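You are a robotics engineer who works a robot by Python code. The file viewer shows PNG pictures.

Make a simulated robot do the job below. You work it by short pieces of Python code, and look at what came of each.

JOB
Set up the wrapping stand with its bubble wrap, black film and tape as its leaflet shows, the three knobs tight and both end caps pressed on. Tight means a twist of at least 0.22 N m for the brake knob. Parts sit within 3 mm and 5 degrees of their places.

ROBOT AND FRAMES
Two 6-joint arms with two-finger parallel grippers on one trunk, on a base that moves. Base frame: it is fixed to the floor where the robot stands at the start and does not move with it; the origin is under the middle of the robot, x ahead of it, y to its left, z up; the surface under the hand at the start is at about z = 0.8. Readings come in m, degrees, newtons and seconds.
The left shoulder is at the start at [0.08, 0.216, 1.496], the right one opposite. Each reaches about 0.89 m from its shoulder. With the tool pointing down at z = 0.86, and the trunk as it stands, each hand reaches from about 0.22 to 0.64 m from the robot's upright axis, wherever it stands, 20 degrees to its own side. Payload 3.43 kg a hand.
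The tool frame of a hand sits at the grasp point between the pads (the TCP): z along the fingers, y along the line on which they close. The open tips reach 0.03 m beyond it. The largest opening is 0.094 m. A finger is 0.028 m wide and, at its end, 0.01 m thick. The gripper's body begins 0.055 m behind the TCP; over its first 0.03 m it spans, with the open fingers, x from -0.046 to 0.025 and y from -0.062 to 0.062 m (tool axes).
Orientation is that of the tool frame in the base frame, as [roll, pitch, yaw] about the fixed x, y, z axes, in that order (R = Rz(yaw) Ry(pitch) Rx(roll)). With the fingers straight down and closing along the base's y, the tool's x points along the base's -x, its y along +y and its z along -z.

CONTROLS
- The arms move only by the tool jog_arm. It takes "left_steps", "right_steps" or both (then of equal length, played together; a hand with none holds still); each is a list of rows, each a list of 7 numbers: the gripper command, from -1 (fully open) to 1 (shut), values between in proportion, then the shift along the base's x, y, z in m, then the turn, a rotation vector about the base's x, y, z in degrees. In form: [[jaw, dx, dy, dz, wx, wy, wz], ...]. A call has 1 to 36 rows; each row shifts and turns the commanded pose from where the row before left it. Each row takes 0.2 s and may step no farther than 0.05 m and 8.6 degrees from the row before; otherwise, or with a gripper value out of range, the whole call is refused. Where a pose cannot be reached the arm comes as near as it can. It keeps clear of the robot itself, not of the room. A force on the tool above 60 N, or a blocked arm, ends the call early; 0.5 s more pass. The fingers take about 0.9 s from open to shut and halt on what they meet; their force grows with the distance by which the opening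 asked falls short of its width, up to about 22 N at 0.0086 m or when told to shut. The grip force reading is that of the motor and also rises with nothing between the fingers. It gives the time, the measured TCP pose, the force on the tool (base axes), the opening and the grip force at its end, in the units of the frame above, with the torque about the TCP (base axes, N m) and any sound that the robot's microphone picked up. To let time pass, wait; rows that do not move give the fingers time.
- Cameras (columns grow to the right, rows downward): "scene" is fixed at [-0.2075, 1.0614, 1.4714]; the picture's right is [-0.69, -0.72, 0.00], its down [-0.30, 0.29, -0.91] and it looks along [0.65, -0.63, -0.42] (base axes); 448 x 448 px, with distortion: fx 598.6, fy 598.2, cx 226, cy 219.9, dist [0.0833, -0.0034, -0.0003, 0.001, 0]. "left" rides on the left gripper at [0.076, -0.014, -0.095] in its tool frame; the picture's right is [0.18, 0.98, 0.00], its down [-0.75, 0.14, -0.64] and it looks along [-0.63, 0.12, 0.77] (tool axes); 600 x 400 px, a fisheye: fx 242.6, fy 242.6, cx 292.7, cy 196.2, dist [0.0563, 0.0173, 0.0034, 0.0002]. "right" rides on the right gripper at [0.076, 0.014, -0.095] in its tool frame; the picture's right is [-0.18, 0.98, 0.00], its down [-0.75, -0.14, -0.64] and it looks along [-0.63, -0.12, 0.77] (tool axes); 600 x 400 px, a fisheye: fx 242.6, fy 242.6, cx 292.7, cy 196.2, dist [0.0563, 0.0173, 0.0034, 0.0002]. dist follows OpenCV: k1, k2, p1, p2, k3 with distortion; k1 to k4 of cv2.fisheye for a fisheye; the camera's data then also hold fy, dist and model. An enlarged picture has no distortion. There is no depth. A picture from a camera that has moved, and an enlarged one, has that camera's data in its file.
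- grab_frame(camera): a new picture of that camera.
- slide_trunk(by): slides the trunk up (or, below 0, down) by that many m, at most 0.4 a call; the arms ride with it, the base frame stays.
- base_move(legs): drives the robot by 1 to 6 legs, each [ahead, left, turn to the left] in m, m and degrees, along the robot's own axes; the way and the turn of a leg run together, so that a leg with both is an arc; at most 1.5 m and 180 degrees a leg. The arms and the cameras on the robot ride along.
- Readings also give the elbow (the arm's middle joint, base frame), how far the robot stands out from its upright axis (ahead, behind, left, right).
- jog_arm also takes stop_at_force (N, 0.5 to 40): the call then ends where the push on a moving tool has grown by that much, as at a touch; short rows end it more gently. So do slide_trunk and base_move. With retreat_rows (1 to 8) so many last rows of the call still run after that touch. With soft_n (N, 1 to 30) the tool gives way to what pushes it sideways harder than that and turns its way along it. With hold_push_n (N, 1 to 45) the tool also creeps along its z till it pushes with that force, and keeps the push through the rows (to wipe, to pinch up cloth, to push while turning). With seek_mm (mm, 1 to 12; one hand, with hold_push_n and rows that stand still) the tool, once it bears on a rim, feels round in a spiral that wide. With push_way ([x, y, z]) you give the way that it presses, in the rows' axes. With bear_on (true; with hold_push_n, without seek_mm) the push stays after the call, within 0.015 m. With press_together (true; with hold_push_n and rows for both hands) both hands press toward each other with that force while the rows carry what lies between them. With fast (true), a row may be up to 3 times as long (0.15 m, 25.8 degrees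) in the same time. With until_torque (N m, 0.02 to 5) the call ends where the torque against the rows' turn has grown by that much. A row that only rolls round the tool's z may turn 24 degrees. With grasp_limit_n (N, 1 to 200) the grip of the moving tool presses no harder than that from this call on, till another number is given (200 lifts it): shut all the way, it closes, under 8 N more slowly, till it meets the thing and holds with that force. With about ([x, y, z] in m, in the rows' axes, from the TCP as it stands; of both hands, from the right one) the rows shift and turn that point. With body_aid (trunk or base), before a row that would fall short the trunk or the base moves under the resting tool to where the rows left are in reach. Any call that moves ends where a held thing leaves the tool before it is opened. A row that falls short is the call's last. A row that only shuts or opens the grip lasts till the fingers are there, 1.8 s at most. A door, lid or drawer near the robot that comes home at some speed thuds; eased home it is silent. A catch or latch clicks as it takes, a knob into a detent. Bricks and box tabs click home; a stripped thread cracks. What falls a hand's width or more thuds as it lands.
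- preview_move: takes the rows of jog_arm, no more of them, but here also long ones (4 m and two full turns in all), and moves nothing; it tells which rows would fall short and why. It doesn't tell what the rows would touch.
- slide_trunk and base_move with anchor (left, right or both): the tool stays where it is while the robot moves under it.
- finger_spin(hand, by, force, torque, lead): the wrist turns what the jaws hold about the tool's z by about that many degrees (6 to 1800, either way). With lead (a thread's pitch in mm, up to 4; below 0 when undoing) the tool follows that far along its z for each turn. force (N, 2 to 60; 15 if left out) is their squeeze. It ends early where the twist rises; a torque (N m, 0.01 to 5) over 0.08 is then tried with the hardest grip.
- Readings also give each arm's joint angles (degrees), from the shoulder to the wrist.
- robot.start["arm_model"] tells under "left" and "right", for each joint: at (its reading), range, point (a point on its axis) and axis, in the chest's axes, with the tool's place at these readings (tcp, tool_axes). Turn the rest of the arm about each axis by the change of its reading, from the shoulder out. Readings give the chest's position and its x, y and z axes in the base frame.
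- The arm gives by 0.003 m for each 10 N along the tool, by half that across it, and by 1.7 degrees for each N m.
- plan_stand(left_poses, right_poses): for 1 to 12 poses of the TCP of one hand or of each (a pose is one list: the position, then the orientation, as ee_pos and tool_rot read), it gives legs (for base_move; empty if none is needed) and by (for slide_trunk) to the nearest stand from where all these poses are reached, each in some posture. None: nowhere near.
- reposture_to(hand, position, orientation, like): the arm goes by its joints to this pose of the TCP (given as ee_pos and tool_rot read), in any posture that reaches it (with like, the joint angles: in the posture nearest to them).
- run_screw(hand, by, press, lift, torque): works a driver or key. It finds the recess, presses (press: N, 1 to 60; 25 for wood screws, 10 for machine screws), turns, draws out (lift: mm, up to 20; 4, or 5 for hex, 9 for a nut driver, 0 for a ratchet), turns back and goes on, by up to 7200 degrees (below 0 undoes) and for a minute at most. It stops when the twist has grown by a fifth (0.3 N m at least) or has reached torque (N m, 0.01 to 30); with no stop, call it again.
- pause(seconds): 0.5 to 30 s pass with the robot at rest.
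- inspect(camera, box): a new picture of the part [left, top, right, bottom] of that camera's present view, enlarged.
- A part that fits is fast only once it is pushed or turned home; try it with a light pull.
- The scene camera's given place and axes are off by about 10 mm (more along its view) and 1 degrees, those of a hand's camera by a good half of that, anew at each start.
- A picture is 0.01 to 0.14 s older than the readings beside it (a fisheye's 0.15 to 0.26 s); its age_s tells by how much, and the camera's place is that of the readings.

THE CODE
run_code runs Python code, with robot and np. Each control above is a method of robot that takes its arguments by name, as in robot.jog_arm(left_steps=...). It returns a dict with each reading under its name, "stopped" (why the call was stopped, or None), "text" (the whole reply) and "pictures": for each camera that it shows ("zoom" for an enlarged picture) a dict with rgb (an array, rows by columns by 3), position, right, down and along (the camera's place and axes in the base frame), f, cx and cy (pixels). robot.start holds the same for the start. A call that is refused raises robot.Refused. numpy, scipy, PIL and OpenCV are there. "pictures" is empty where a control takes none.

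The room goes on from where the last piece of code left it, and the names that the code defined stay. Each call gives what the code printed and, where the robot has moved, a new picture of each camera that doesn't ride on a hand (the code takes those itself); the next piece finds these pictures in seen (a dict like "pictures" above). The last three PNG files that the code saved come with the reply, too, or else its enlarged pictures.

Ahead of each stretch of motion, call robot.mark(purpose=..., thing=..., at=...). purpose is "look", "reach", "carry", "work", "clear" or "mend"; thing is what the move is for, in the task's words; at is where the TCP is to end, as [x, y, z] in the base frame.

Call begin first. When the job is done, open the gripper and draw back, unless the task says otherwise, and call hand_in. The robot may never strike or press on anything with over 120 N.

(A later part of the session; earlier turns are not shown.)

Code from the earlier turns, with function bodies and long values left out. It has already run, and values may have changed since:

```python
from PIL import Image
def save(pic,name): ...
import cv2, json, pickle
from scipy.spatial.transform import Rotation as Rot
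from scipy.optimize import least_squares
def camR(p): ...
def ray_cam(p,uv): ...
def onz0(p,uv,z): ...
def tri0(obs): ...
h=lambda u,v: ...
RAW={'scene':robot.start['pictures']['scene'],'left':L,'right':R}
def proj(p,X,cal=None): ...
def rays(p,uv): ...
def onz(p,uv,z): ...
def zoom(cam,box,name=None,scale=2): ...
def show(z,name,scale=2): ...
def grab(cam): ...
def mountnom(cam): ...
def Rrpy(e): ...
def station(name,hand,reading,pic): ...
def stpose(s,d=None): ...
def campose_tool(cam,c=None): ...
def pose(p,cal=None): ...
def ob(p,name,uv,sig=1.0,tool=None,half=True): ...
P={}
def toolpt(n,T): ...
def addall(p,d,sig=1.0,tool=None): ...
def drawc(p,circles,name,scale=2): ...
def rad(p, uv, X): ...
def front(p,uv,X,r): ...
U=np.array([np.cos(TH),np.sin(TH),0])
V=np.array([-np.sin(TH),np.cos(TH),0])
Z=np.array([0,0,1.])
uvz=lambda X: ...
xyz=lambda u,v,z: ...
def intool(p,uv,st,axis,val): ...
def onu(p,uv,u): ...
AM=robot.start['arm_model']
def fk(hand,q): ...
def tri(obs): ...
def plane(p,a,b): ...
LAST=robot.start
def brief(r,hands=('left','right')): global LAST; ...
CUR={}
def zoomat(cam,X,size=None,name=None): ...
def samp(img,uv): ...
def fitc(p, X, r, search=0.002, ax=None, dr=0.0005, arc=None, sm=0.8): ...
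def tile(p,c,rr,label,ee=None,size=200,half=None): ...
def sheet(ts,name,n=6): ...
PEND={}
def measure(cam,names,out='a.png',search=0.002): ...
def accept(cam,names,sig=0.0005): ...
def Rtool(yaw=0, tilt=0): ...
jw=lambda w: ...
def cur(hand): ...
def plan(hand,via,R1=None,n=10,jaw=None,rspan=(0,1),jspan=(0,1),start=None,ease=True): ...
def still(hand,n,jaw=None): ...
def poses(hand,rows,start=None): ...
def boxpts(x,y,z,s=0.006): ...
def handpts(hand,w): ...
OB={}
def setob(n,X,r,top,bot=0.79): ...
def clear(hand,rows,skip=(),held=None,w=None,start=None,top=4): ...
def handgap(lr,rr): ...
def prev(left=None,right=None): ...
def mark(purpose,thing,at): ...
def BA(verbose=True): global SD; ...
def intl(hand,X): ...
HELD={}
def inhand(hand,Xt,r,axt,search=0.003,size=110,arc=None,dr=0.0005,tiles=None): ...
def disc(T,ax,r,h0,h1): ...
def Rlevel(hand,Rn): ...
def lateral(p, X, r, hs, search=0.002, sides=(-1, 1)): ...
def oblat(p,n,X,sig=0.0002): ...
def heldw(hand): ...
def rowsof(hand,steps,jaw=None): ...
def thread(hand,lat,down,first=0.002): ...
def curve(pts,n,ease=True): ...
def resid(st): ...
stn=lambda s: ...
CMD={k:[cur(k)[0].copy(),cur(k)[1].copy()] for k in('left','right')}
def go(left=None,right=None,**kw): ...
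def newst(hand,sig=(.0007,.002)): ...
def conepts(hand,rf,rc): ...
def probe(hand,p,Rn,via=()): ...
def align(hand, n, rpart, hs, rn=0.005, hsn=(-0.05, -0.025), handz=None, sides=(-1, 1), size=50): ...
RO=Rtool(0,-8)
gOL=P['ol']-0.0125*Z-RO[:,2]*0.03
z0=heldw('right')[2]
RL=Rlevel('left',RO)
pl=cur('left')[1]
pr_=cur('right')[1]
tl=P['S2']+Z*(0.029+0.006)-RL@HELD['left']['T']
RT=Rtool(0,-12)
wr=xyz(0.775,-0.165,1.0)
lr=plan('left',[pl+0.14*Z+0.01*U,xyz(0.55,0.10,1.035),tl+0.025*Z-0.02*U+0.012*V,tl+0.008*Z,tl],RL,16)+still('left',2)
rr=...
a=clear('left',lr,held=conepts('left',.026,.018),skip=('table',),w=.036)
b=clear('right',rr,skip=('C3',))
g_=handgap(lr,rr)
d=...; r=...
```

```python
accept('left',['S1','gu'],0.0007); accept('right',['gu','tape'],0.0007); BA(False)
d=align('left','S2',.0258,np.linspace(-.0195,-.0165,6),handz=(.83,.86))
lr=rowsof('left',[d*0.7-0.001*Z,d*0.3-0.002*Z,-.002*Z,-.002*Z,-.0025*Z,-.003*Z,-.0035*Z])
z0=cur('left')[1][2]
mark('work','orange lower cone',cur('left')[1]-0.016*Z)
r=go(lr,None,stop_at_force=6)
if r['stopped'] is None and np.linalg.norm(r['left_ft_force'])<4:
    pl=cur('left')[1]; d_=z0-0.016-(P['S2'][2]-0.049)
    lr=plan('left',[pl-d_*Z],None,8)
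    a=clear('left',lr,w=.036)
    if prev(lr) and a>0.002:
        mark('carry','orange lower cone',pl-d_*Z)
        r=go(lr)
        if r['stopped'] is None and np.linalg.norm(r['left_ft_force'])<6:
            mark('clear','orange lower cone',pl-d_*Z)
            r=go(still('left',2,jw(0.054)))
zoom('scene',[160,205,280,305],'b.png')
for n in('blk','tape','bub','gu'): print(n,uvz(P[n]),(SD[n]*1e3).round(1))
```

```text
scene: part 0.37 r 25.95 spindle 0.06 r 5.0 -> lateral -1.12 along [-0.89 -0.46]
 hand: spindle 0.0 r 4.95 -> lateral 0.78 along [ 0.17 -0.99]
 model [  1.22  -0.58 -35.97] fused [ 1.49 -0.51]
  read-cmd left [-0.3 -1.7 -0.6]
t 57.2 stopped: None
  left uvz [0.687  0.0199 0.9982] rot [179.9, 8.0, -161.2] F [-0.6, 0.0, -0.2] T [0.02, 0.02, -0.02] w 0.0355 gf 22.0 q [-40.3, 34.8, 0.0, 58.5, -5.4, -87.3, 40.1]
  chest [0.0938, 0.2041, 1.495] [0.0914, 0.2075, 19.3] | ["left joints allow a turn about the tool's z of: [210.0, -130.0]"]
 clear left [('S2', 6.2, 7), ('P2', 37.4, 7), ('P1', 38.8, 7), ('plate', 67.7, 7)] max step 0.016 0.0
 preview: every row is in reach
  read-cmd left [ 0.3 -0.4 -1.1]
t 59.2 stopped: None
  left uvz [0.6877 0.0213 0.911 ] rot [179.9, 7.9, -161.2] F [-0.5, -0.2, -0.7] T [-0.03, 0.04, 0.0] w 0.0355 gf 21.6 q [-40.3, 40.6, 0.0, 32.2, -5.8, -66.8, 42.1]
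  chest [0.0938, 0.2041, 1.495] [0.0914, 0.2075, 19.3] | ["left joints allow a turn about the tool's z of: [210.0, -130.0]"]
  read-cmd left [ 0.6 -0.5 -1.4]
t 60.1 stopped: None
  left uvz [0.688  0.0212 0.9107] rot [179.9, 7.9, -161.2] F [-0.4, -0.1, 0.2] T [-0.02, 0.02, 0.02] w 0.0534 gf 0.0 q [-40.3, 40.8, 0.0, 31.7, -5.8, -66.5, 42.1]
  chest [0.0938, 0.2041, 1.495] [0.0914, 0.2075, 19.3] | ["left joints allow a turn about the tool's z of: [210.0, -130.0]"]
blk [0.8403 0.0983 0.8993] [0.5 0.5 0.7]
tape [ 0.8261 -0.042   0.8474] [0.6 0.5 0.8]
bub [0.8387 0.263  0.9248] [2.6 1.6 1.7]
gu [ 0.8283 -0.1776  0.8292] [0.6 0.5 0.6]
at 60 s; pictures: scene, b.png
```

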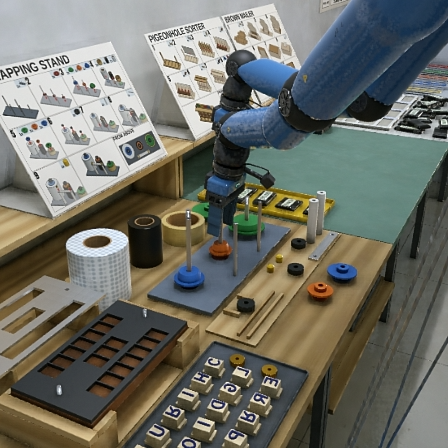

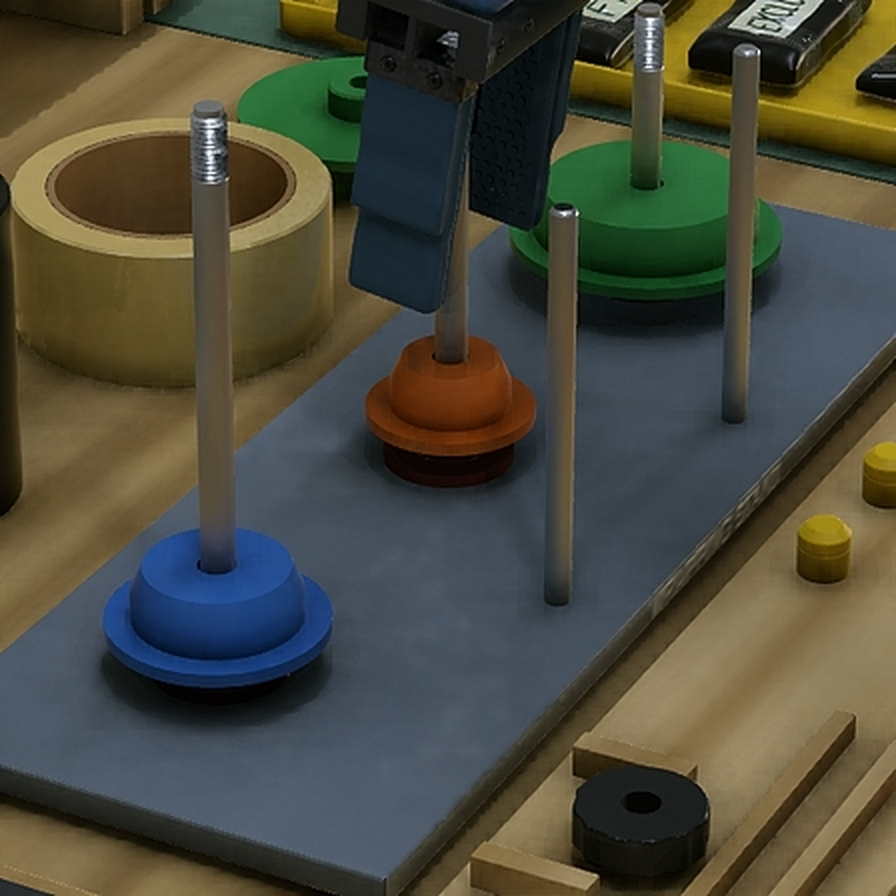

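```python
setob('C2',P['S2'],.026,.845)
for n in('blk','tape','bub','gu'): c,r_,t_,b_=OB[n]; OB[n]=(P[n][:2].copy(),r_,P[n][2],b_)
OB['guF']=(P['gu'][:2].copy(),.045,.82,.79)
RF=Rtool(0,-20)
gF=P['blk']-0.015*Z-RF[:,2]*0.013
gT=P['tape']-0.0434*V-0.023*Z-RT[:,2]*0.03
DT=0.14
hl=gF+(0.048+DT)*Z; hr_=gT+(0.04+DT)*Z
pl=cur('left')[1]; pr_=cur('right')[1]
lr=plan('left',[pl+0.12*Z,xyz(0.74,0.06,1.075),hl],RF,12,-1.0,rspan=(0.35,1),jspan=(0.45,1))
rr=still('right',3)+plan('right',[hr_],RT,9)
clear('left',lr);clear('right',rr);print(handgap(lr,rr));prev(lr,rr)
clear('left',[[-1,0,0,-DT/6,0,0,0]]*6+[[-1,0,0,-.024,0,0,0]]*2,start=(RF,hl),top=7)
clear('right',[[jw(.04),0,0,-DT/6,0,0,0]]*6+[[jw(.04),0,0,-.02,0,0,0]]*2,start=(RT,hr_),skip=('tape',),top=7)
def ik(hand,p,Rn,t=0,q0=None):
    C=np.array(LAST['chest axes']).T; c=np.array(LAST['chest position'])+t*Z; q0=np.array(q0 if q0 is not None else LAST[hand+'_joint angles'],float); idx=[0,1,3,4,5,6]
    def f(x):
        q=q0.copy(); q[idx]=x; a,b,_=fk(hand,q); return np.r_[(c+C@a-p)*10,Rot.from_matrix(C@b@Rn.T).as_rotvec()]
    rg=np.array(AM[hand]['range'])[idx]
    s=least_squares(f,np.clip(q0[idx],rg[:,0]+.1,rg[:,1]-.1),bounds=(rg[:,0],rg[:,1])); q=q0.copy(); q[idx]=s.x
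    pts=[c+C@x for x in fk(hand,q)[2]]
    return q.round(1),round(np.linalg.norm(s.fun)*100,1),uvz(pts[3]),uvz(pts[5])
print('film pick',ik('left',gF,RF,-DT)); print('tape pick',ik('right',gT,RT,-DT))
print('film over',ik('left',gF-P['blk']+P['S2']+0.108*Z,RF,-DT)); print('film mid',ik('left',gF-P['blk']+P['S2']+0.108*Z+0.06*U,RF,-DT))
print('tape over',ik('right',gT-P['tape']+P['S3']+0.056*Z,RT,-DT))
print('bub pick',ik('left',P['bub']-0.04*V+0.008*Z,Rtool(0),-DT)); print('gu pick',ik('right',P['gu']+0.023*Z,Rtool(0,-6),-DT))
```

```text
clear left [('S2', 8.3, 0), ('C2', 37.1, 0), ('P2', 40.0, 0), ('P1', 40.8, 0)] max step 0.037 1.8
 clear right [('S3', 95.3, 0), ('leaf', 96.5, 11), ('shelf', 115.4, 11), ('C3', 128.5, 0)] max step 0.016 0.0
0.066
 preview: every row is in reach
 clear left [('blk', 10.0, 6), ('tape', 35.6, 7), ('S2', 35.8, 7), ('bub', 41.5, 7), ('S1', 47.1, 7), ('table', 63.6, 7), ('shelf', 80.7, 4)] max step 0.024 0.0
 clear right [('guF', 17.8, 7), ('S3', 20.5, 7), ('table', 21.5, 7), ('gu', 48.3, 7), ('S2', 63.1, 7), ('plate', 65.0, 7), ('C3', 70.4, 7)] max step 0.023 0.0
film pick (array([-27.9,  45.1,   0. ,  45. ,  -9.6, -72.5,  29.3]), np.float64(0.0), array([0.4847, 0.2464, 1.1257]), array([0.7658, 0.0984, 1.0892]))
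tape pick (array([  3.5,  32. ,   0. ,  62.3,   0.7, -82.3,  -3.4]), np.float64(0.0), array([ 0.4584, -0.0663,  1.0674]), array([ 0.7772, -0.0854,  1.0542]))
film over (array([ -43.2,   37.6,    0. ,   90.7,  -14.7, -112.7,   35.6]), np.float64(0.0), array([0.4172, 0.207 , 1.0906]), array([0.6158, 0.021 , 1.2585]))
film mid (array([ -39.1,   44.2,    0. ,   77.9,  -12.9, -105.9,   33.7]), np.float64(0.0), array([0.4514, 0.2026, 1.1211]), array([0.6758, 0.021 , 1.2585]))
tape over (array([  15. ,   16.7,    0. ,  108.6,    3.3, -113.6,  -13.2]), np.float64(0.0), array([ 0.3702, -0.0887,  1.0186]), array([ 0.6416, -0.1606,  1.1715]))
bub pick (array([-14.5,  50.9,   0. ,  42.6,   0. , -93.5,  14.4]), np.float64(0.0), array([0.5295, 0.3024, 1.1554]), array([0.8387, 0.2231, 1.1378]))
gu pick (array([ 12.4,  41.9,   0. ,  44.9,   1.3, -81. , -12.4]), np.float64(0.0), array([ 0.499 , -0.1105,  1.1104]), array([ 0.8068, -0.1776,  1.056 ]))
at 60 s; pictures: scene
```

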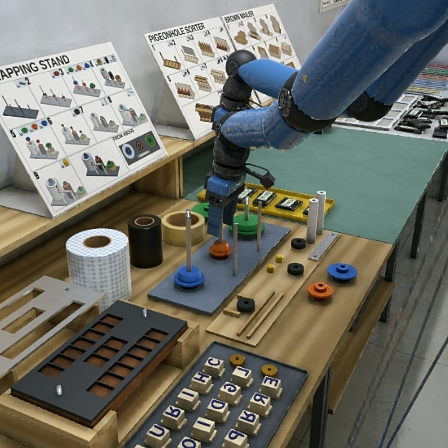

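```python
mark('reach','black film and tape',gF)
r=go(lr,rr)
def trunk(by,**kw):
    r=robot.slide_trunk(by=by,**kw)
    for k in('left','right'): CUR[k]=None; CMD[k][1]=CMD[k][1]+by*Z
    brief(r); return r
if r['stopped'] is None:
    r=trunk(-DT)
    newst('left',(.001,.003));newst('right',(.001,.003))
    print(uvz(hl-DT*Z),uvz(hr_-DT*Z))
    measure('left',['blk','bub','tape'],'a.png',0.004)
    measure('right',['tape','gu','blk'],'b.png',0.004)
    Image.fromarray(np.vstack([RAW['left']['rgb'],RAW['right']['rgb']])).save('c.png')
```

```text
read-cmd left [-2.3 -1.5 -1.4]
  read-cmd right [ 0.5 -1.   1.4]
t 63.0 stopped: None
  left uvz [0.833  0.0973 1.0845] rot [179.9, 20.2, -160.8] F [0.0, 0.1, -0.1] T [0.03, 0.0, 0.04] w 0.0932 gf 0.0 q [-28.1, 44.5, 0.0, 54.8, -9.6, -81.5, 28.1]
  right uvz [ 0.822  -0.0866  1.0344] rot [179.8, 12.0, -161.2] F [-0.3, 0.8, 0.3] T [-0.01, 0.06, 0.02] w 0.0403 gf 0.1 q [3.7, 32.6, 0.0, 68.5, 1.0, -89.1, -3.4]
  chest [0.0938, 0.2041, 1.495] [0.0913, 0.2075, 19.3] | ["left joints allow a turn about the tool's z of: [200.0, -140.0]", "right joints allow a turn about the tool's z of: [170.0, -160.0]"]
t 65.2 stopped: None
  left uvz [0.8339 0.0979 0.9463] rot [179.9, 20.3, -160.9] F [-0.2, -0.5, -0.1] T [0.02, -0.01, 0.0] w 0.0932 gf 0.1 q [-28.2, 44.3, 0.0, 55.1, -9.6, -81.5, 28.1]
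  right uvz [ 0.8221 -0.0867  0.8941] rot [179.8, 12.1, -161.2] F [-0.3, 0.1, 0.4] T [-0.06, 0.01, 0.02] w 0.0403 gf 0.1 q [3.8, 32.6, 0.0, 68.4, 1.0, -89.0, -3.5]
  chest [0.0922, 0.2051, 1.3566] [0.0914, 0.2075, 19.3] | []
[0.8359 0.0983 0.9446] [ 0.8199 -0.0854  0.8937]
left blk d_uv [ 0.53 -0.06] r 19.04 q 0.1 f 1498.5
left bub d_uv [ 0.62 -0.69] r 24.87 q 0.15 f 817.3
left tape d_uv [ 0.27 -0.48] r 38.0 q 0.06 f 743.0
right tape d_uv [-0.01 -0.18] r 37.88 q 0.9 f 1389.5
right gu d_uv [-0.05  0.17] r 5.52 q 0.05 f 1202.6
right blk d_uv [-0.7  -1.29] r 18.35 q 0.15 f 139.9
at 65 s; pictures: scene, a.png, b.png, c.png
```

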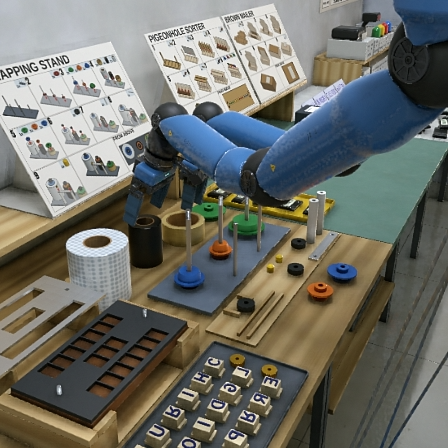

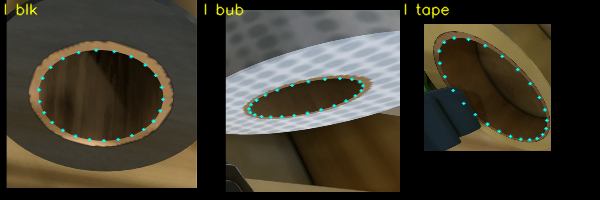

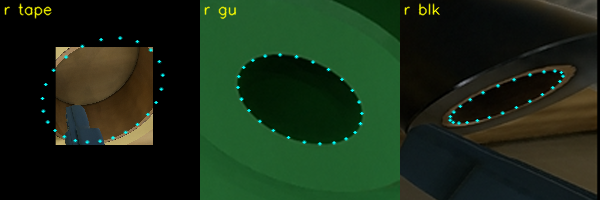

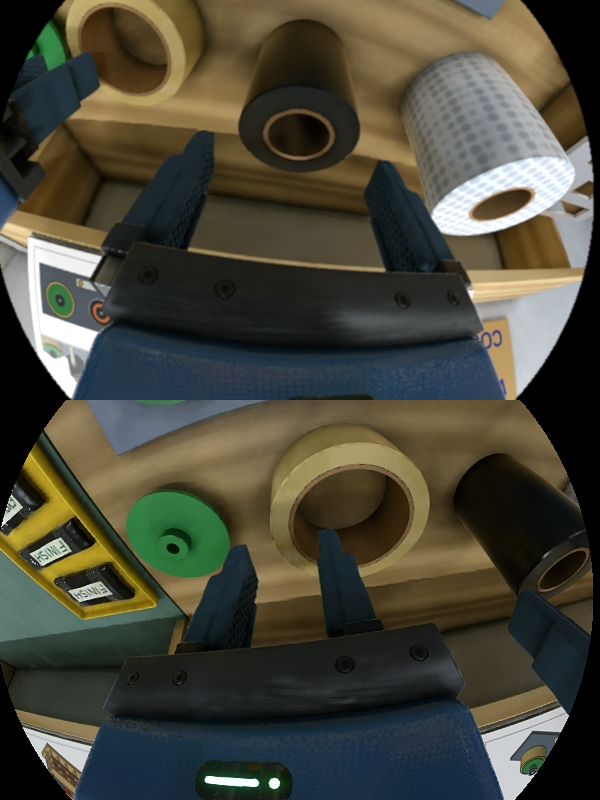

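```python
accept('left',['blk'],0.001); accept('left',['bub'],0.0012); accept('right',['gu'],0.0007); BA(False)
gF=P['blk']-0.015*Z-RF[:,2]*0.013
gT=P['tape']-0.0434*V-0.023*Z-RT[:,2]*0.03
lr=plan('left',[gF],RF,6); rr=plan('right',[gT],RT,6,jw(0.034),jspan=(0.5,1))
clear('left',lr); clear('right',rr,skip=('tape',))
r=go(lr,rr)
if r['stopped'] is None and max(np.linalg.norm(r['left_ft_force']),np.linalg.norm(r['right_ft_force']))<4:
    r=go(still('left',3,1.0),still('right',3,1.0))
    newst('left');newst('right'); ts=[]
    for hd,n,r_,sz in(('left','blk',.019,130),('right','tape',.0378,220)):
        ax=cur(hd)[0].T@Z; T=inhand(hd,intl(hd,P[n]),r_,ax,0.003,size=sz,tiles=ts); HELD[hd]=dict(T=T,ax=ax); print(uvz(heldw(hd)-P[n])*1e3)
    sheet(ts,'a.png')
```

```text
clear left [('blk', 9.8, 2), ('tape', 35.6, 5), ('S2', 35.8, 5), ('bub', 41.6, 5)] max step 0.013 0.1
 clear right [('S3', 20.5, 5), ('guF', 20.7, 5), ('table', 21.5, 5), ('gu', 50.7, 2)] max step 0.01 0.1
  read-cmd left [ 0.5 -0.4 -1. ]
  read-cmd right [0.6 1.  1.6]
t 66.7 stopped: None
  left uvz [0.8379 0.0988 0.8951] rot [179.8, 20.3, -160.9] F [0.5, 0.4, -0.1] T [-0.01, -0.03, -0.03] w 0.0932 gf 0.0 q [-28.0, 45.5, 0.0, 43.9, -10.0, -71.7, 29.7]
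  right uvz [ 0.8199 -0.0834  0.854 ] rot [-179.8, 12.1, -161.0] F [0.1, -0.2, 0.9] T [0.02, 0.02, -0.03] w 0.0337 gf 0.0 q [3.4, 31.9, 0.0, 62.2, 0.5, -82.1, -3.3]
  chest [0.0926, 0.2052, 1.3565] [0.0914, 0.2075, 19.3] | ["left joints allow a turn about the tool's z of: [200.0, -140.0]", "right joints allow a turn about the tool's z of: [170.0, -160.0]"]
  read-cmd left [-0.8  1.2 -0.6]
  read-cmd right [-0.1 -0.1  1.4]
t 68.1 stopped: None
  left uvz [0.8366 0.1004 0.8955] rot [-179.7, 20.1, -160.7] F [0.5, -1.4, -0.1] T [0.03, 0.08, -0.02] w 0.0775 gf 22.1 q [-27.8, 45.3, 0.0, 44.2, -9.4, -71.8, 29.4]
  right uvz [ 0.8192 -0.0845  0.8538] rot [180.0, 12.0, -160.9] F [-0.4, 0.4, 0.7] T [0.07, 0.05, 0.04] w 0.0174 gf 22.3 q [3.6, 31.9, 0.0, 62.3, 0.7, -82.2, -3.5]
  chest [0.0925, 0.2051, 1.3565] [0.0913, 0.2074, 19.3] | ["left joints allow a turn about the tool's z of: [200.0, -140.0]", "right joints allow a turn about the tool's z of: [170.0, -160.0]"]
 inhand left [-5.59 -0.38 -2.45] r 18.95 q 0.68
[0.847  0.9794 0.    ]
 inhand right [-2.89 44.07  6.4 ] r 38.18 q 0.95
[-3.48    1.2855  0.    ]
at 68 s; pictures: scene, a.png
```

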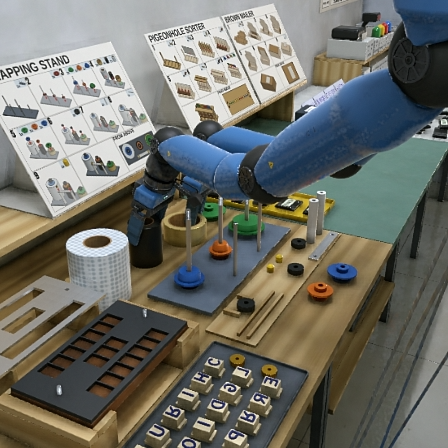

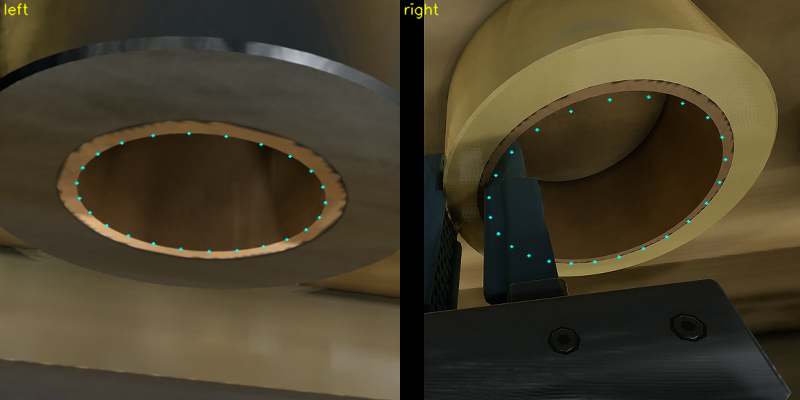

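```python
def circ(X,ax,r,n=48):
    e1=U-ax*(U@ax); e1/=np.linalg.norm(e1); e2=np.cross(ax,e1); t=np.linspace(0,2*np.pi,n+1)[:-1]
    return X+r*(np.outer(np.cos(t),e1)+np.outer(np.sin(t),e2))
def drawp(p,pts,name,scale=2):
    im=cv2.resize(p['rgb'],None,fx=scale,fy=scale,interpolation=cv2.INTER_CUBIC).copy()
    for u,v in (proj(p,np.concatenate(pts))+.5)*scale-.5:
        if abs(u)<5000 and abs(v)<5000: cv2.circle(im,(int(round(u*8)),int(round(v*8))),10,(0,255,255),-1,cv2.LINE_AA,3)
    Image.fromarray(im).save(name)
zl=zoom('left',[170,40,430,300]); zl['st']=CUR['left']; zr=zoom('right',[250,50,490,290]); zr['st']=CUR['right']
X=P['blk']; drawp(zl,[circ(X,Z,.019),circ(X,Z,.037),circ(X-.1*Z,Z,.037)],'a.png')
zz=zoomat('scene',X-0.05*Z,90); drawp(zz,[circ(X,Z,.037),circ(X-.1*Z,Z,.037),circ(P['tape'],Z,.052),circ(P['tape']-.048*Z,Z,.052)],'c.png')
X=P['tape']; drawp(zr,[circ(X,Z,.0378),circ(X,Z,.052),circ(X-.048*Z,Z,.052),circ(X-.048*Z,Z,.0378)],'b.png')
```

```text
at 68 s; pictures: a.png, c.png, b.png
```

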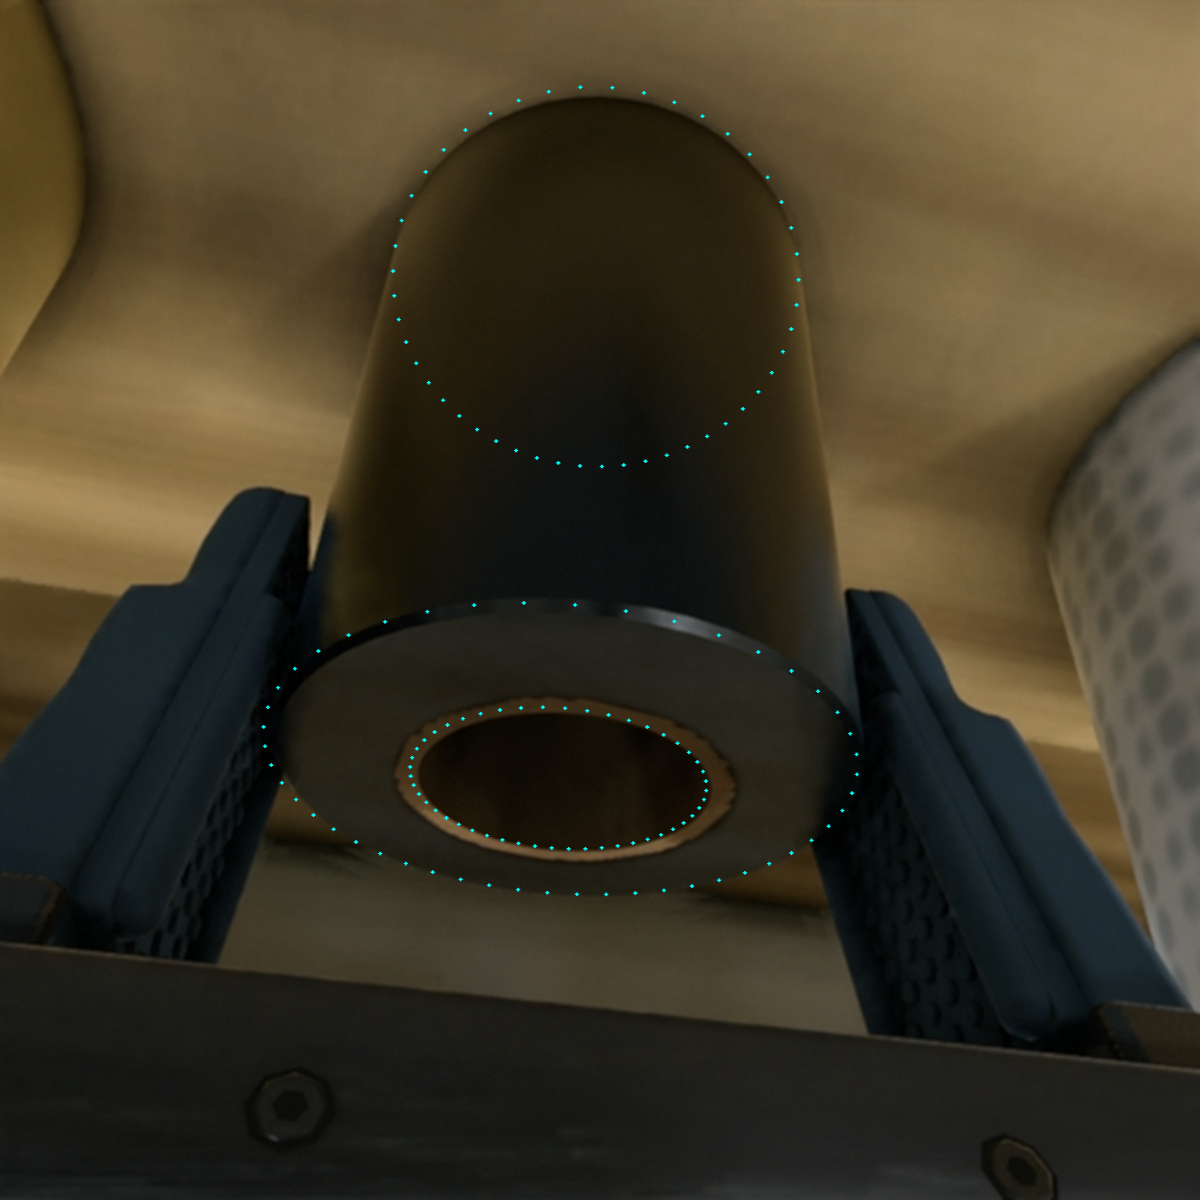

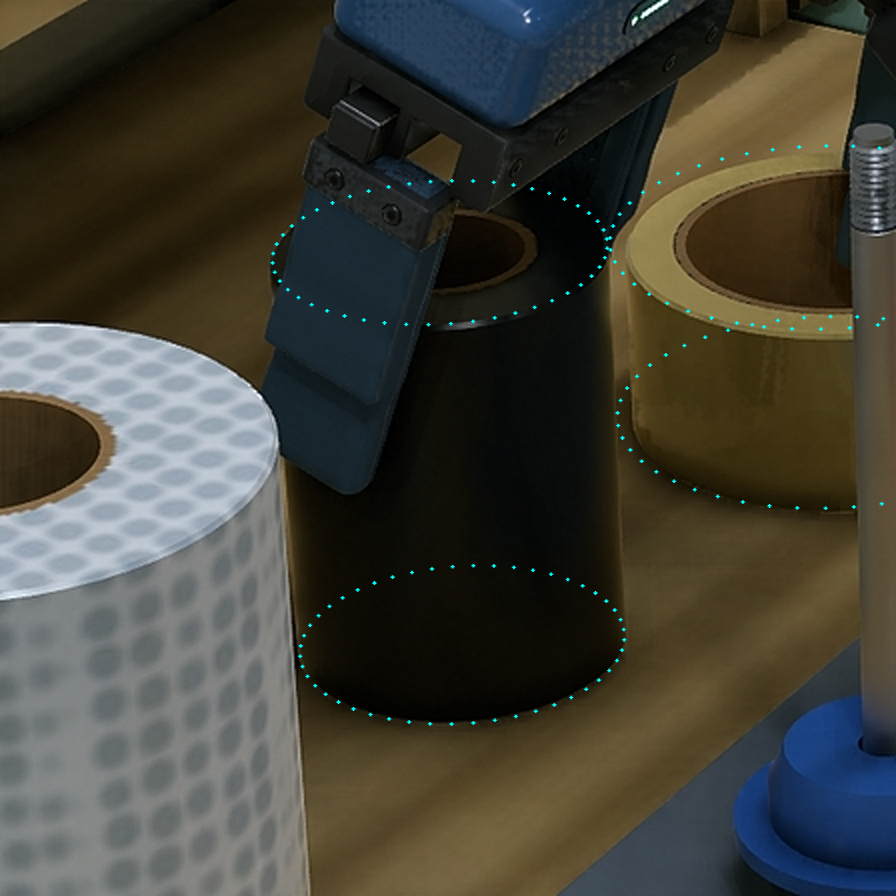

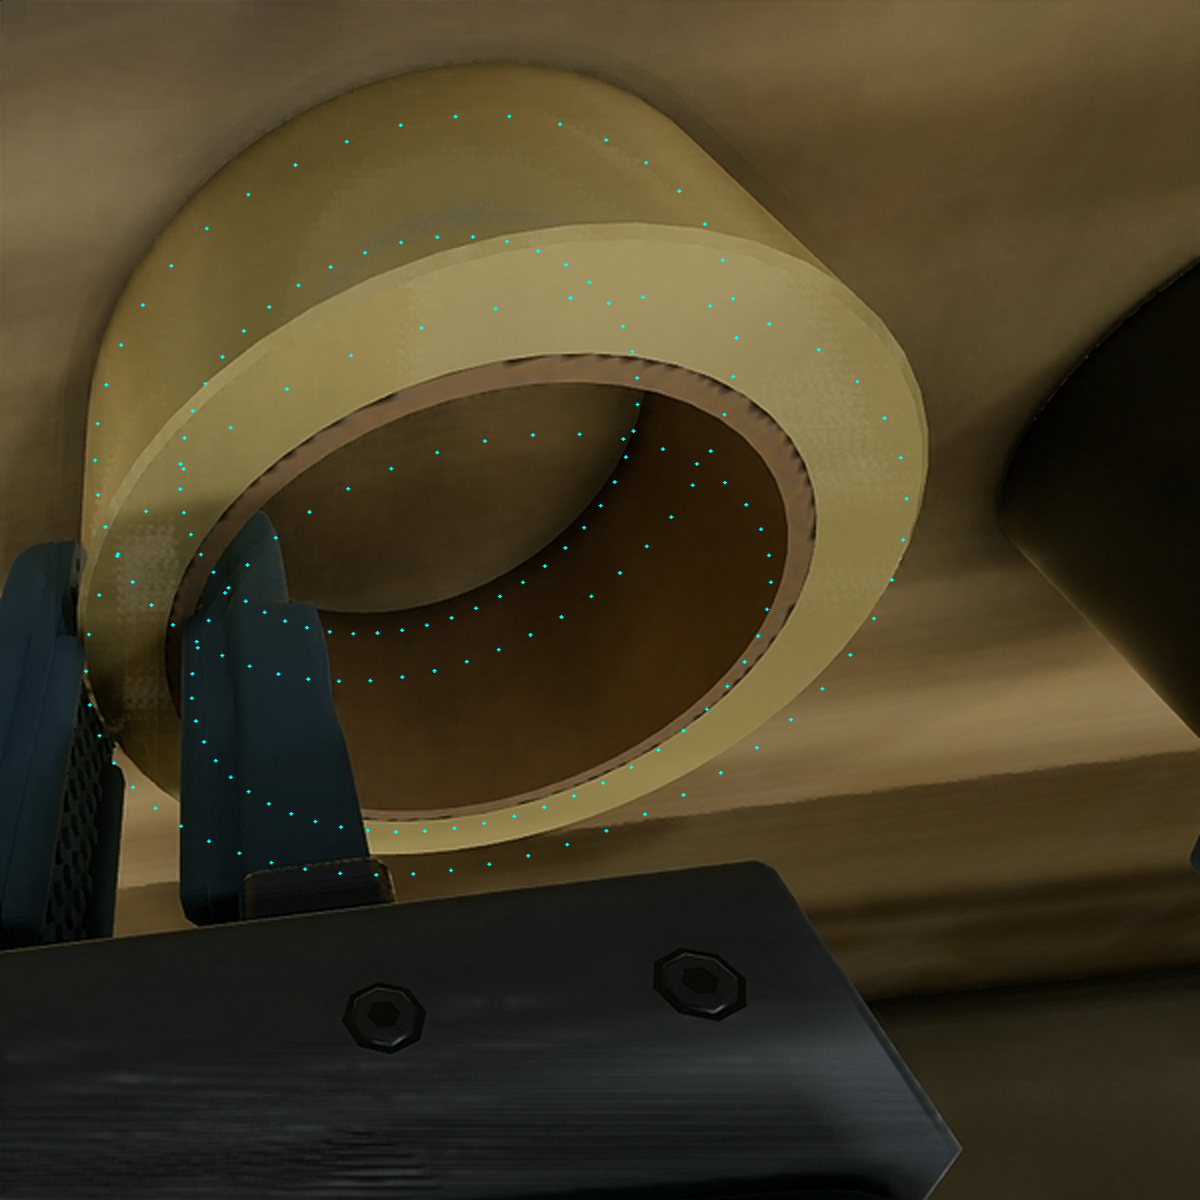

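```python
ts=[]; H=HELD['right']
T=inhand('right',intl('right',P['tape']-0.007*U),.0378,H['ax'],0.003,size=220,tiles=ts); H['T']=T; print(uvz(heldw('right')-P['tape'])*1e3)
inhand('right',T,.051,H['ax'],0.002,size=240,tiles=ts)
sheet(ts,'a.png')
OB.pop('blk');OB.pop('tape')
def tube(hand,ro,ri,hh):
    H=HELD[hand]; T,ax=H['T'],H['ax']; e1=np.cross([0,1,0],ax); e1/=np.linalg.norm(e1); e2=np.cross(ax,e1); t=np.linspace(0,2*np.pi,49)[:-1]; c=np.outer(np.cos(t),e1)+np.outer(np.sin(t),e2)
    return np.concatenate([T-ax*z_+r_*c for z_ in np.linspace(0,hh,int(hh/0.008)+1) for r_ in(ro,ri)]+[T-ax*hh+r_*c for r_ in np.linspace(ri,ro,6)])
RL=Rlevel('left',RF); RR=Rlevel('right',RT); pl=cur('left')[1]; pr_=cur('right')[1]
tl=P['S2']+Z*(0.1+0.008)-RL@HELD['left']['T']; tr=P['S3']+Z*(0.048+0.004)-RR@HELD['right']['T']
lr=plan('left',[pl+0.15*Z,(pl*.6+tl*.4)*[1,1,0]+Z*(tl[2]+0.022),tl+0.008*Z+0.02*U,tl],RL,15)+still('left',2)
rr=plan('right',[pr_+0.11*Z,(pr_*.6+tr*.4)*[1,1,0]+Z*(tr[2]+0.026),tr+0.01*Z+0.02*U,tr],RR,15)+still('right',2)
a=clear('left',lr,held=tube('left',.037,.019,.1),skip=('table',),w=.078); b=clear('right',rr,held=tube('right',.052,.0378,.048),skip=('table',),w=.018); g_=handgap(lr,rr); print(g_); ok=prev(lr,rr)
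```

```text
inhand right [-0.4  43.12  5.87] r 37.55 q 0.11
[-6.0236  0.3376  0.    ]
 inhand right [ 0.35 42.84  5.71] r 51.56 q 0.5
 clear left [('S2', 12.4, 12), ('S1', 45.8, 0), ('bub', 47.8, 0), ('plate', 56.1, 1)] max step 0.033 0.0
 clear right [('S3', 15.9, 11), ('plate', 20.1, 1), ('guF', 29.4, 0), ('P2', 45.5, 14)] max step 0.026 0.0
0.081
 preview: every row is in reach
at 68 s; pictures: scene, a.png
```

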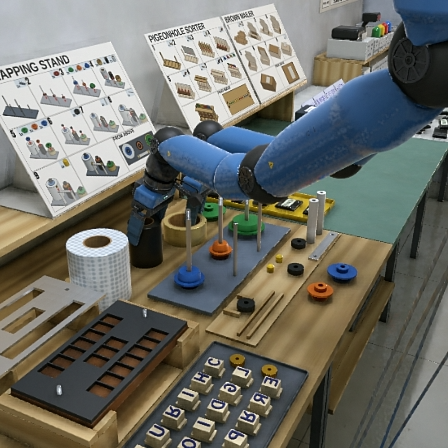

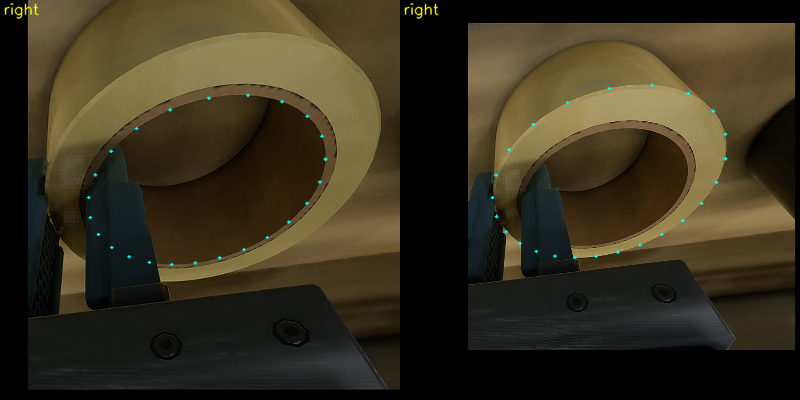

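```python
mark('carry','black film and tape',tl)
r=go(lr,rr)
newst('left');newst('right')
zl=zoom('left',[170,40,430,300]); zl['st']=CUR['left']; zr=zoom('right',[250,50,490,290]); zr['st']=CUR['right']
X=heldw('left'); A=cur('left')[0]@HELD['left']['ax']; X2=heldw('right'); A2=cur('right')[0]@HELD['right']['ax']
fl=[circ(X,A,.019),circ(X,A,.037),circ(X-.1*A,A,.037)]; tp=[circ(X2,A2,.0378),circ(X2,A2,.052),circ(X2-.048*A2,A2,.052),circ(X2-.048*A2,A2,.0378)]
drawp(zl,fl,'a.png'); drawp(zr,tp,'b.png')
zz=zoomat('scene',P['S2']+0.03*Z,120); drawp(zz,fl[1:]+tp[1:3],'c.png')
print(uvz(P['S2']-X),uvz(P['S3']-X2))
```

```text
read-cmd left [-0.4 -0.5 -0.7]
  read-cmd right [ 0.4 -0.2  1.2]
t 71.7 stopped: None
  left uvz [0.6861 0.0204 1.0646] rot [-179.7, 20.1, -160.7] F [-0.5, 0.5, -2.4] T [0.03, 0.0, 0.01] w 0.0775 gf 22.2 q [-43.2, 37.4, 0.0, 90.5, -14.4, -112.2, 36.1]
  right uvz [ 0.6899 -0.1602  0.9669] rot [-179.6, 11.9, -161.0] F [0.2, 0.2, -2.0] T [-0.07, -0.02, 0.02] w 0.0167 gf 21.9 q [14.6, 17.0, 0.0, 107.1, 2.9, -112.3, -13.1]
  chest [0.0946, 0.2044, 1.3567] [0.0914, 0.2075, 19.3] | ["left joints allow a turn about the tool's z of: [200.0, -130.0]", "right joints allow a turn about the tool's z of: [180.0, -150.0]"]
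[-0.0012  0.0009 -0.1082] [-0.0009 -0.0007 -0.0521]
at 72 s; pictures: scene, a.png, b.png, c.png
```

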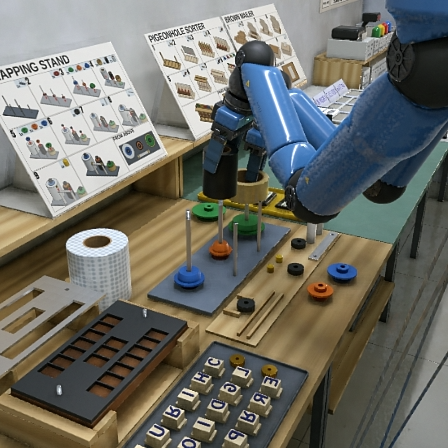

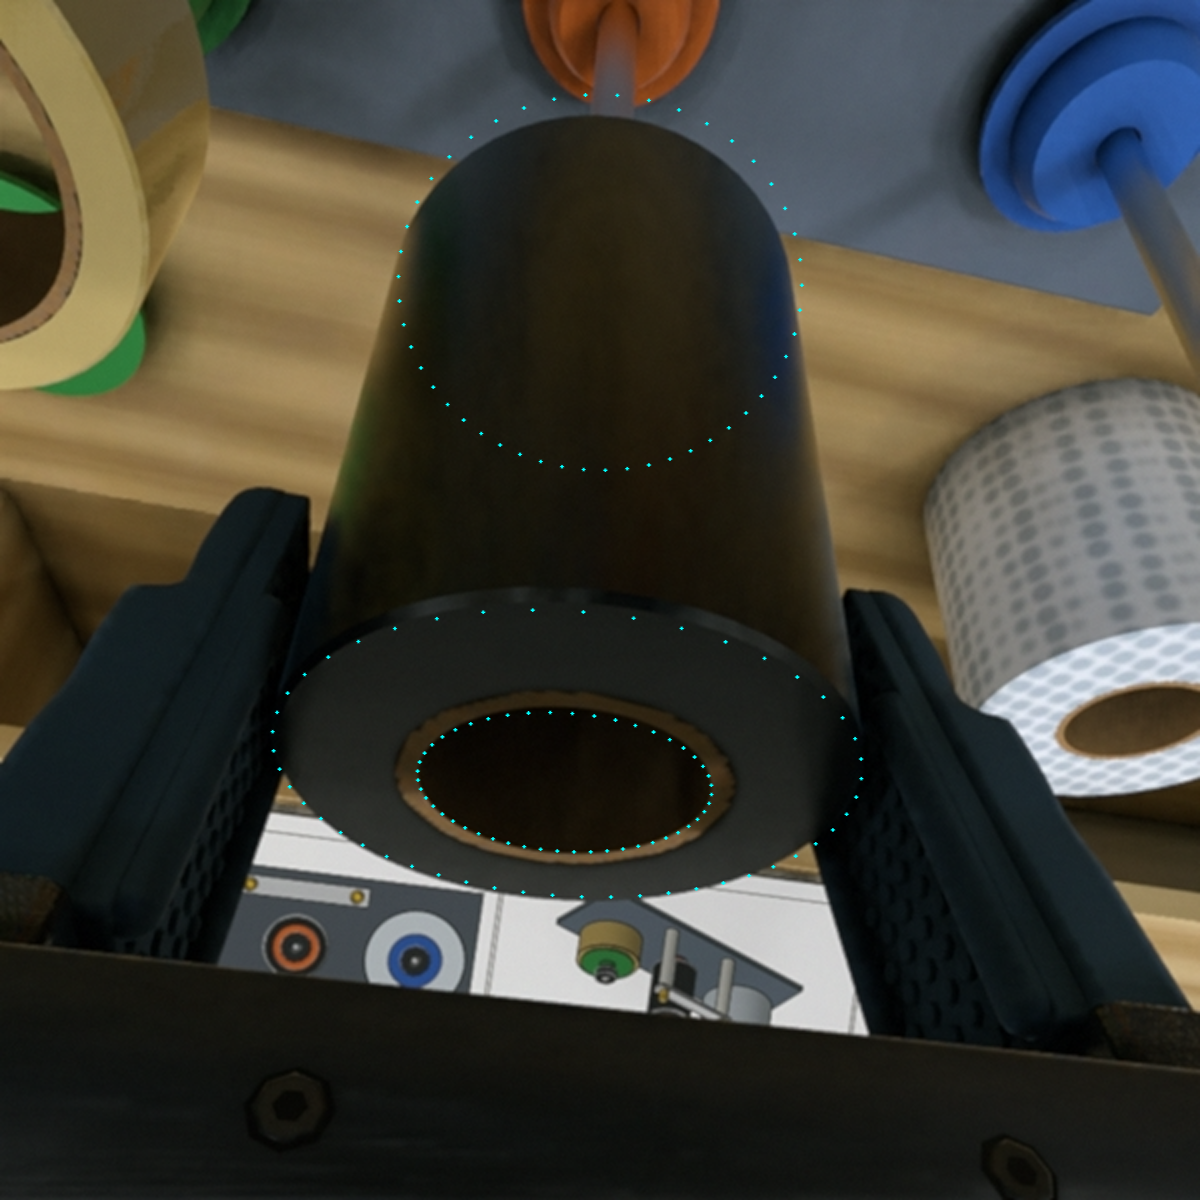

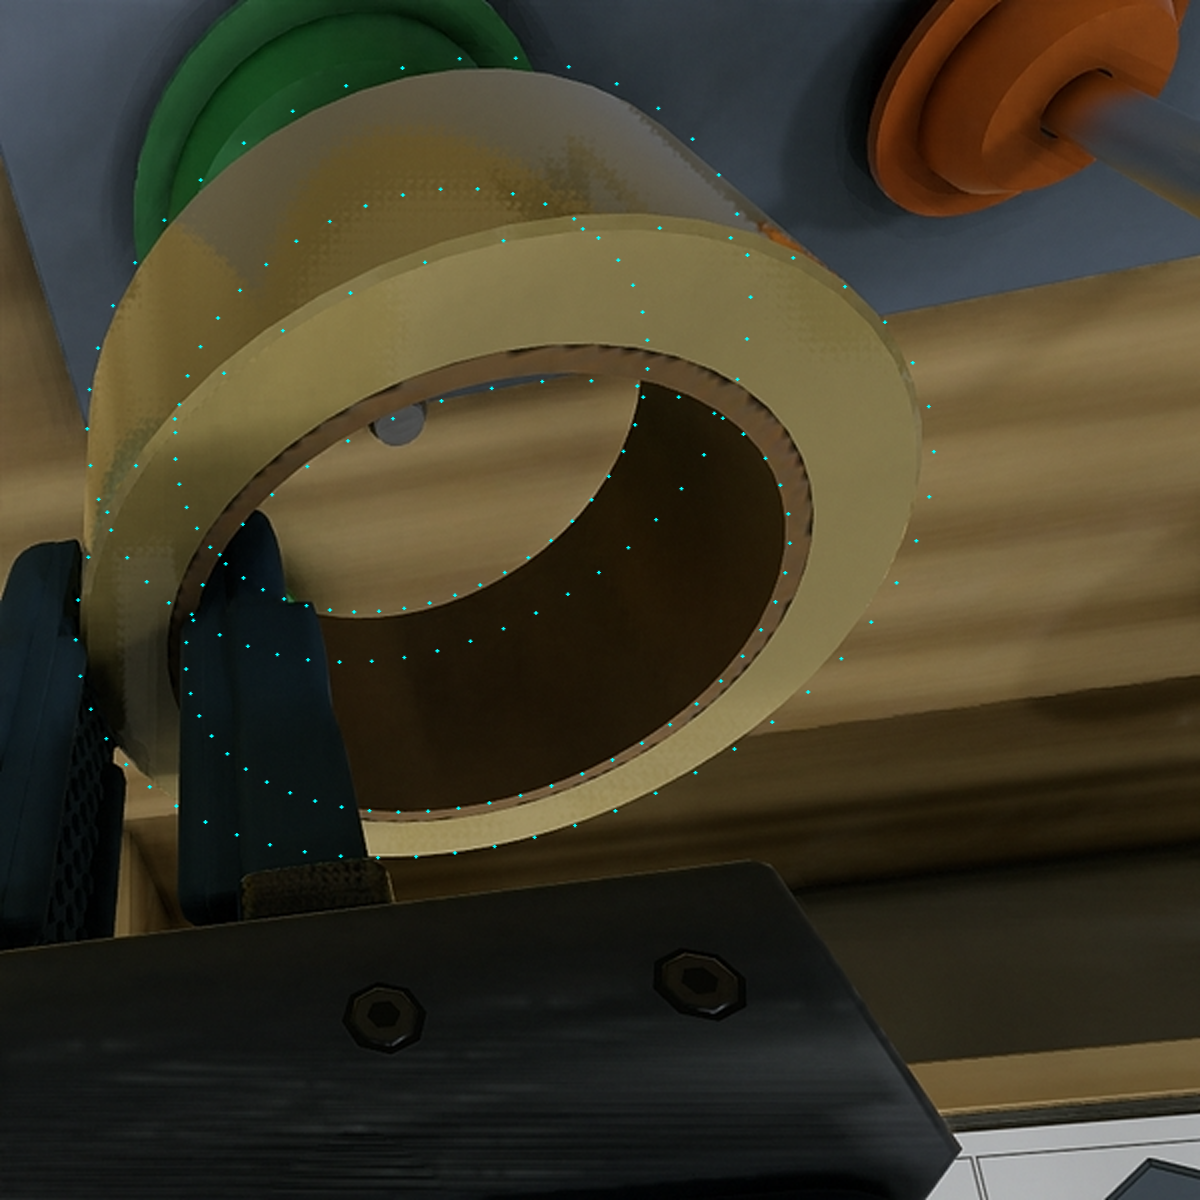

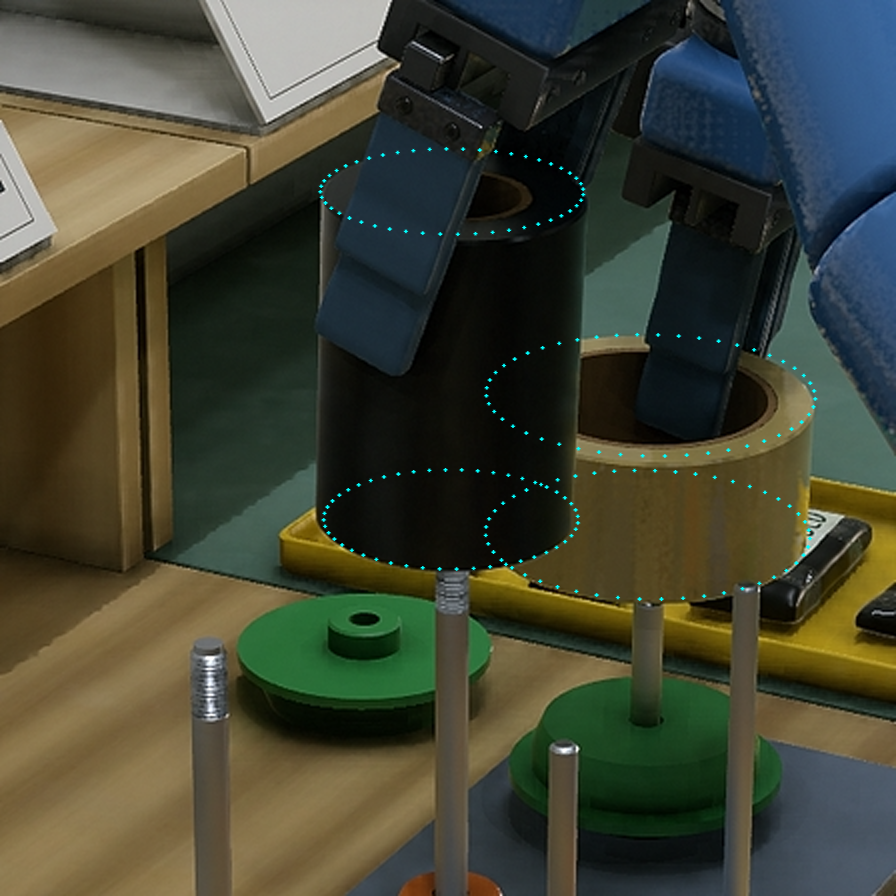

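```python
def refit(hand,z,ri,hh,arcs,iters=3,toparc=None):
    H=HELD[hand]; Rt,pt=cur(hand); X=heldw(hand); A=Rt@H['ax']
    for i in range(iters):
        X,r1,q1,_=fitc(z,X,ri,0.0015,ax=A,dr=0.0003,arc=toparc)
        Bs=[fitc(z,X-hh*A,r_,0.003,ax=A,dr=0,arc=a_)[0] for r_,a_ in arcs]; B=np.mean(Bs,0)
        A=(X-B)/np.linalg.norm(X-B)
    H['T']=Rt.T@(X-pt); H['ax']=Rt.T@A
    print(hand,'top',uvz(X),'bottom',[uvz(b) for b in Bs],'tilt',np.degrees(uvz(A)[:2]).round(2),round(r1*1e3,2),round(q1,2))
    return X,A
X,A=refit('left',zl,.0189,.1,[(.0366,[(110,250)])])
X2,A2=refit('right',zr,.0376,.048,[(.0376,[(-10,80)]),(.0512,[(150,260)])],toparc=[(-20,240)])
zz=zoomat('scene',P['S2']+0.03*Z,120)
print(lateral(zz,X-0.09*A,.037,np.linspace(-.005,.005,6),0.003)[:2],lateral(zz,X-0.02*A,.037,np.linspace(-.005,.005,6),0.003)[:2],lateral(zz,X2-0.03*A2,.0515,np.linspace(-.005,.005,6),0.003,sides=(1,))[:2])
print(uvz(P['S2']-X+.1*A)*1e3,uvz(P['S3']-X2+.048*A2)*1e3)
```

```text
left top [0.6909 0.02   1.0689] bottom [array([0.6946, 0.0196, 0.9689])] tilt [-2.1   0.26] 18.67 0.22
right top [ 0.6885 -0.1173  0.9607] bottom [array([ 0.691 , -0.1177,  0.9128]), array([ 0.6924, -0.1168,  0.9128])] tilt [-3.8  -0.06] 37.14 0.59
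(np.float64(0.00022895636750553162), np.float64(0.037035837490199945)) (np.float64(-0.00015060132545989554), np.float64(0.037126028397001694)) (np.float64(-0.0009703362751212143), np.float64(0.0515))
[-4.2499  1.3958 -8.2844] [-1.2011  0.0072 -4.072 ]
at 72 s; pictures: 405_zoom.png
```

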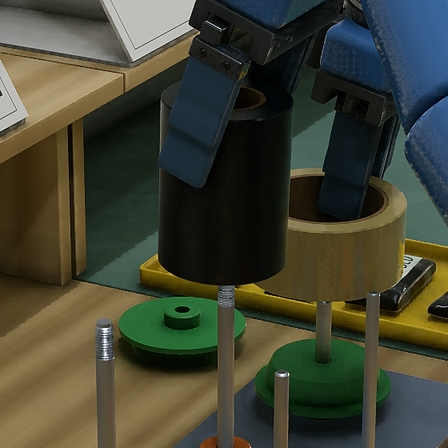

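```python
Rt,pt=cur('right'); A2=Z-np.radians(2.5)*U; A2/=np.linalg.norm(A2); HELD['right']['ax']=Rt.T@A2; HELD['right']['T']=Rt.T@(X2+0.0008*U-0.0005*Z-pt)
RL=Rlevel('left',cur('left')[0]); RR=Rlevel('right',cur('right')[0])
zb=0.848
tl=P['S2']*[1,1,0]+Z*(zb+0.1)-RL@HELD['left']['T']; tr=P['S3']*[1,1,0]+Z*(zb+0.048)-RR@HELD['right']['T']
lr=plan('left',[tl+0.06*Z,tl],RL,8,rspan=(0,0.7)); rr=plan('right',[tr+0.03*Z,tr],RR,8,rspan=(0,0.7))
clear('left',lr+rowsof('left',[-.02*Z]),w=.094); clear('right',rr+rowsof('right',[-.02*Z]),w=.03)
if prev(lr,rr):
    mark('carry','black film and tape',tl-0.018*Z)
    r=go(lr,rr)
    if r['stopped'] is None:
        st_=[-.004*Z,-.004*Z,-.003*Z,-.003*Z,-.002*Z,-.002*Z]
        r=go(rowsof('left',st_),rowsof('right',st_),stop_at_force=6)
zoom('scene',[175,190,285,290],'a.png')
```

```text
clear left [('S2', 19.9, 8), ('P1', 37.2, 8), ('P2', 37.3, 8), ('C2', 50.8, 8)] max step 0.023 0.4
 clear right [('C3', 5.4, 8), ('S3', 7.3, 8), ('plate', 38.4, 8), ('r1', 47.3, 8)] max step 0.02 0.5
 preview: every row is in reach
  read-cmd left [-1.5 -1.2  0.2]
  read-cmd right [ 0.1 -1.4  1.2]
t 73.7 stopped: None
  left uvz [0.6843 0.0206 0.9448] rot [-180.0, 18.0, -161.3] F [-0.3, -0.4, -2.8] T [0.01, 0.03, 0.02] w 0.0775 gf 21.6 q [-42.8, 30.5, 0.0, 80.0, -12.2, -96.8, 39.5]
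  right uvz [ 0.6912 -0.1612  0.9027] rot [-179.7, 9.5, -161.0] F [-0.5, 1.1, -2.2] T [-0.08, 0.01, 0.0] w 0.0167 gf 22.8 q [14.4, 14.7, 0.0, 98.3, 2.0, -103.6, -13.6]
  chest [0.0943, 0.2043, 1.3567] [0.0914, 0.2075, 19.3] | ["left joints allow a turn about the tool's z of: [210.0, -130.0]", "right joints allow a turn about the tool's z of: [180.0, -150.0]"]
  read-cmd left [-2.9 -1.7  0.8]
  read-cmd right [-0.   0.4  1.7]
t 75.4 stopped: None
  left uvz [0.683  0.0201 0.9274] rot [-180.0, 18.0, -161.3] F [1.2, -0.5, -1.1] T [-0.01, 0.0, 0.0] w 0.0775 gf 22.3 q [-42.8, 29.9, 0.0, 77.7, -12.2, -94.0, 40.2]
  right uvz [ 0.691  -0.1595  0.8852] rot [179.9, 9.4, -160.9] F [-1.5, -0.1, 1.4] T [0.07, 0.0, 0.05] w 0.0167 gf 22.8 q [14.5, 14.2, 0.0, 95.8, 2.5, -100.8, -13.8]
  chest [0.0929, 0.2035, 1.3568] [0.0913, 0.2074, 19.3] | ["left joints allow a turn about the tool's z of: [210.0, -130.0]", "right joints allow a turn about the tool's z of: [180.0, -150.0]"]
at 75 s; pictures: scene, a.png
```

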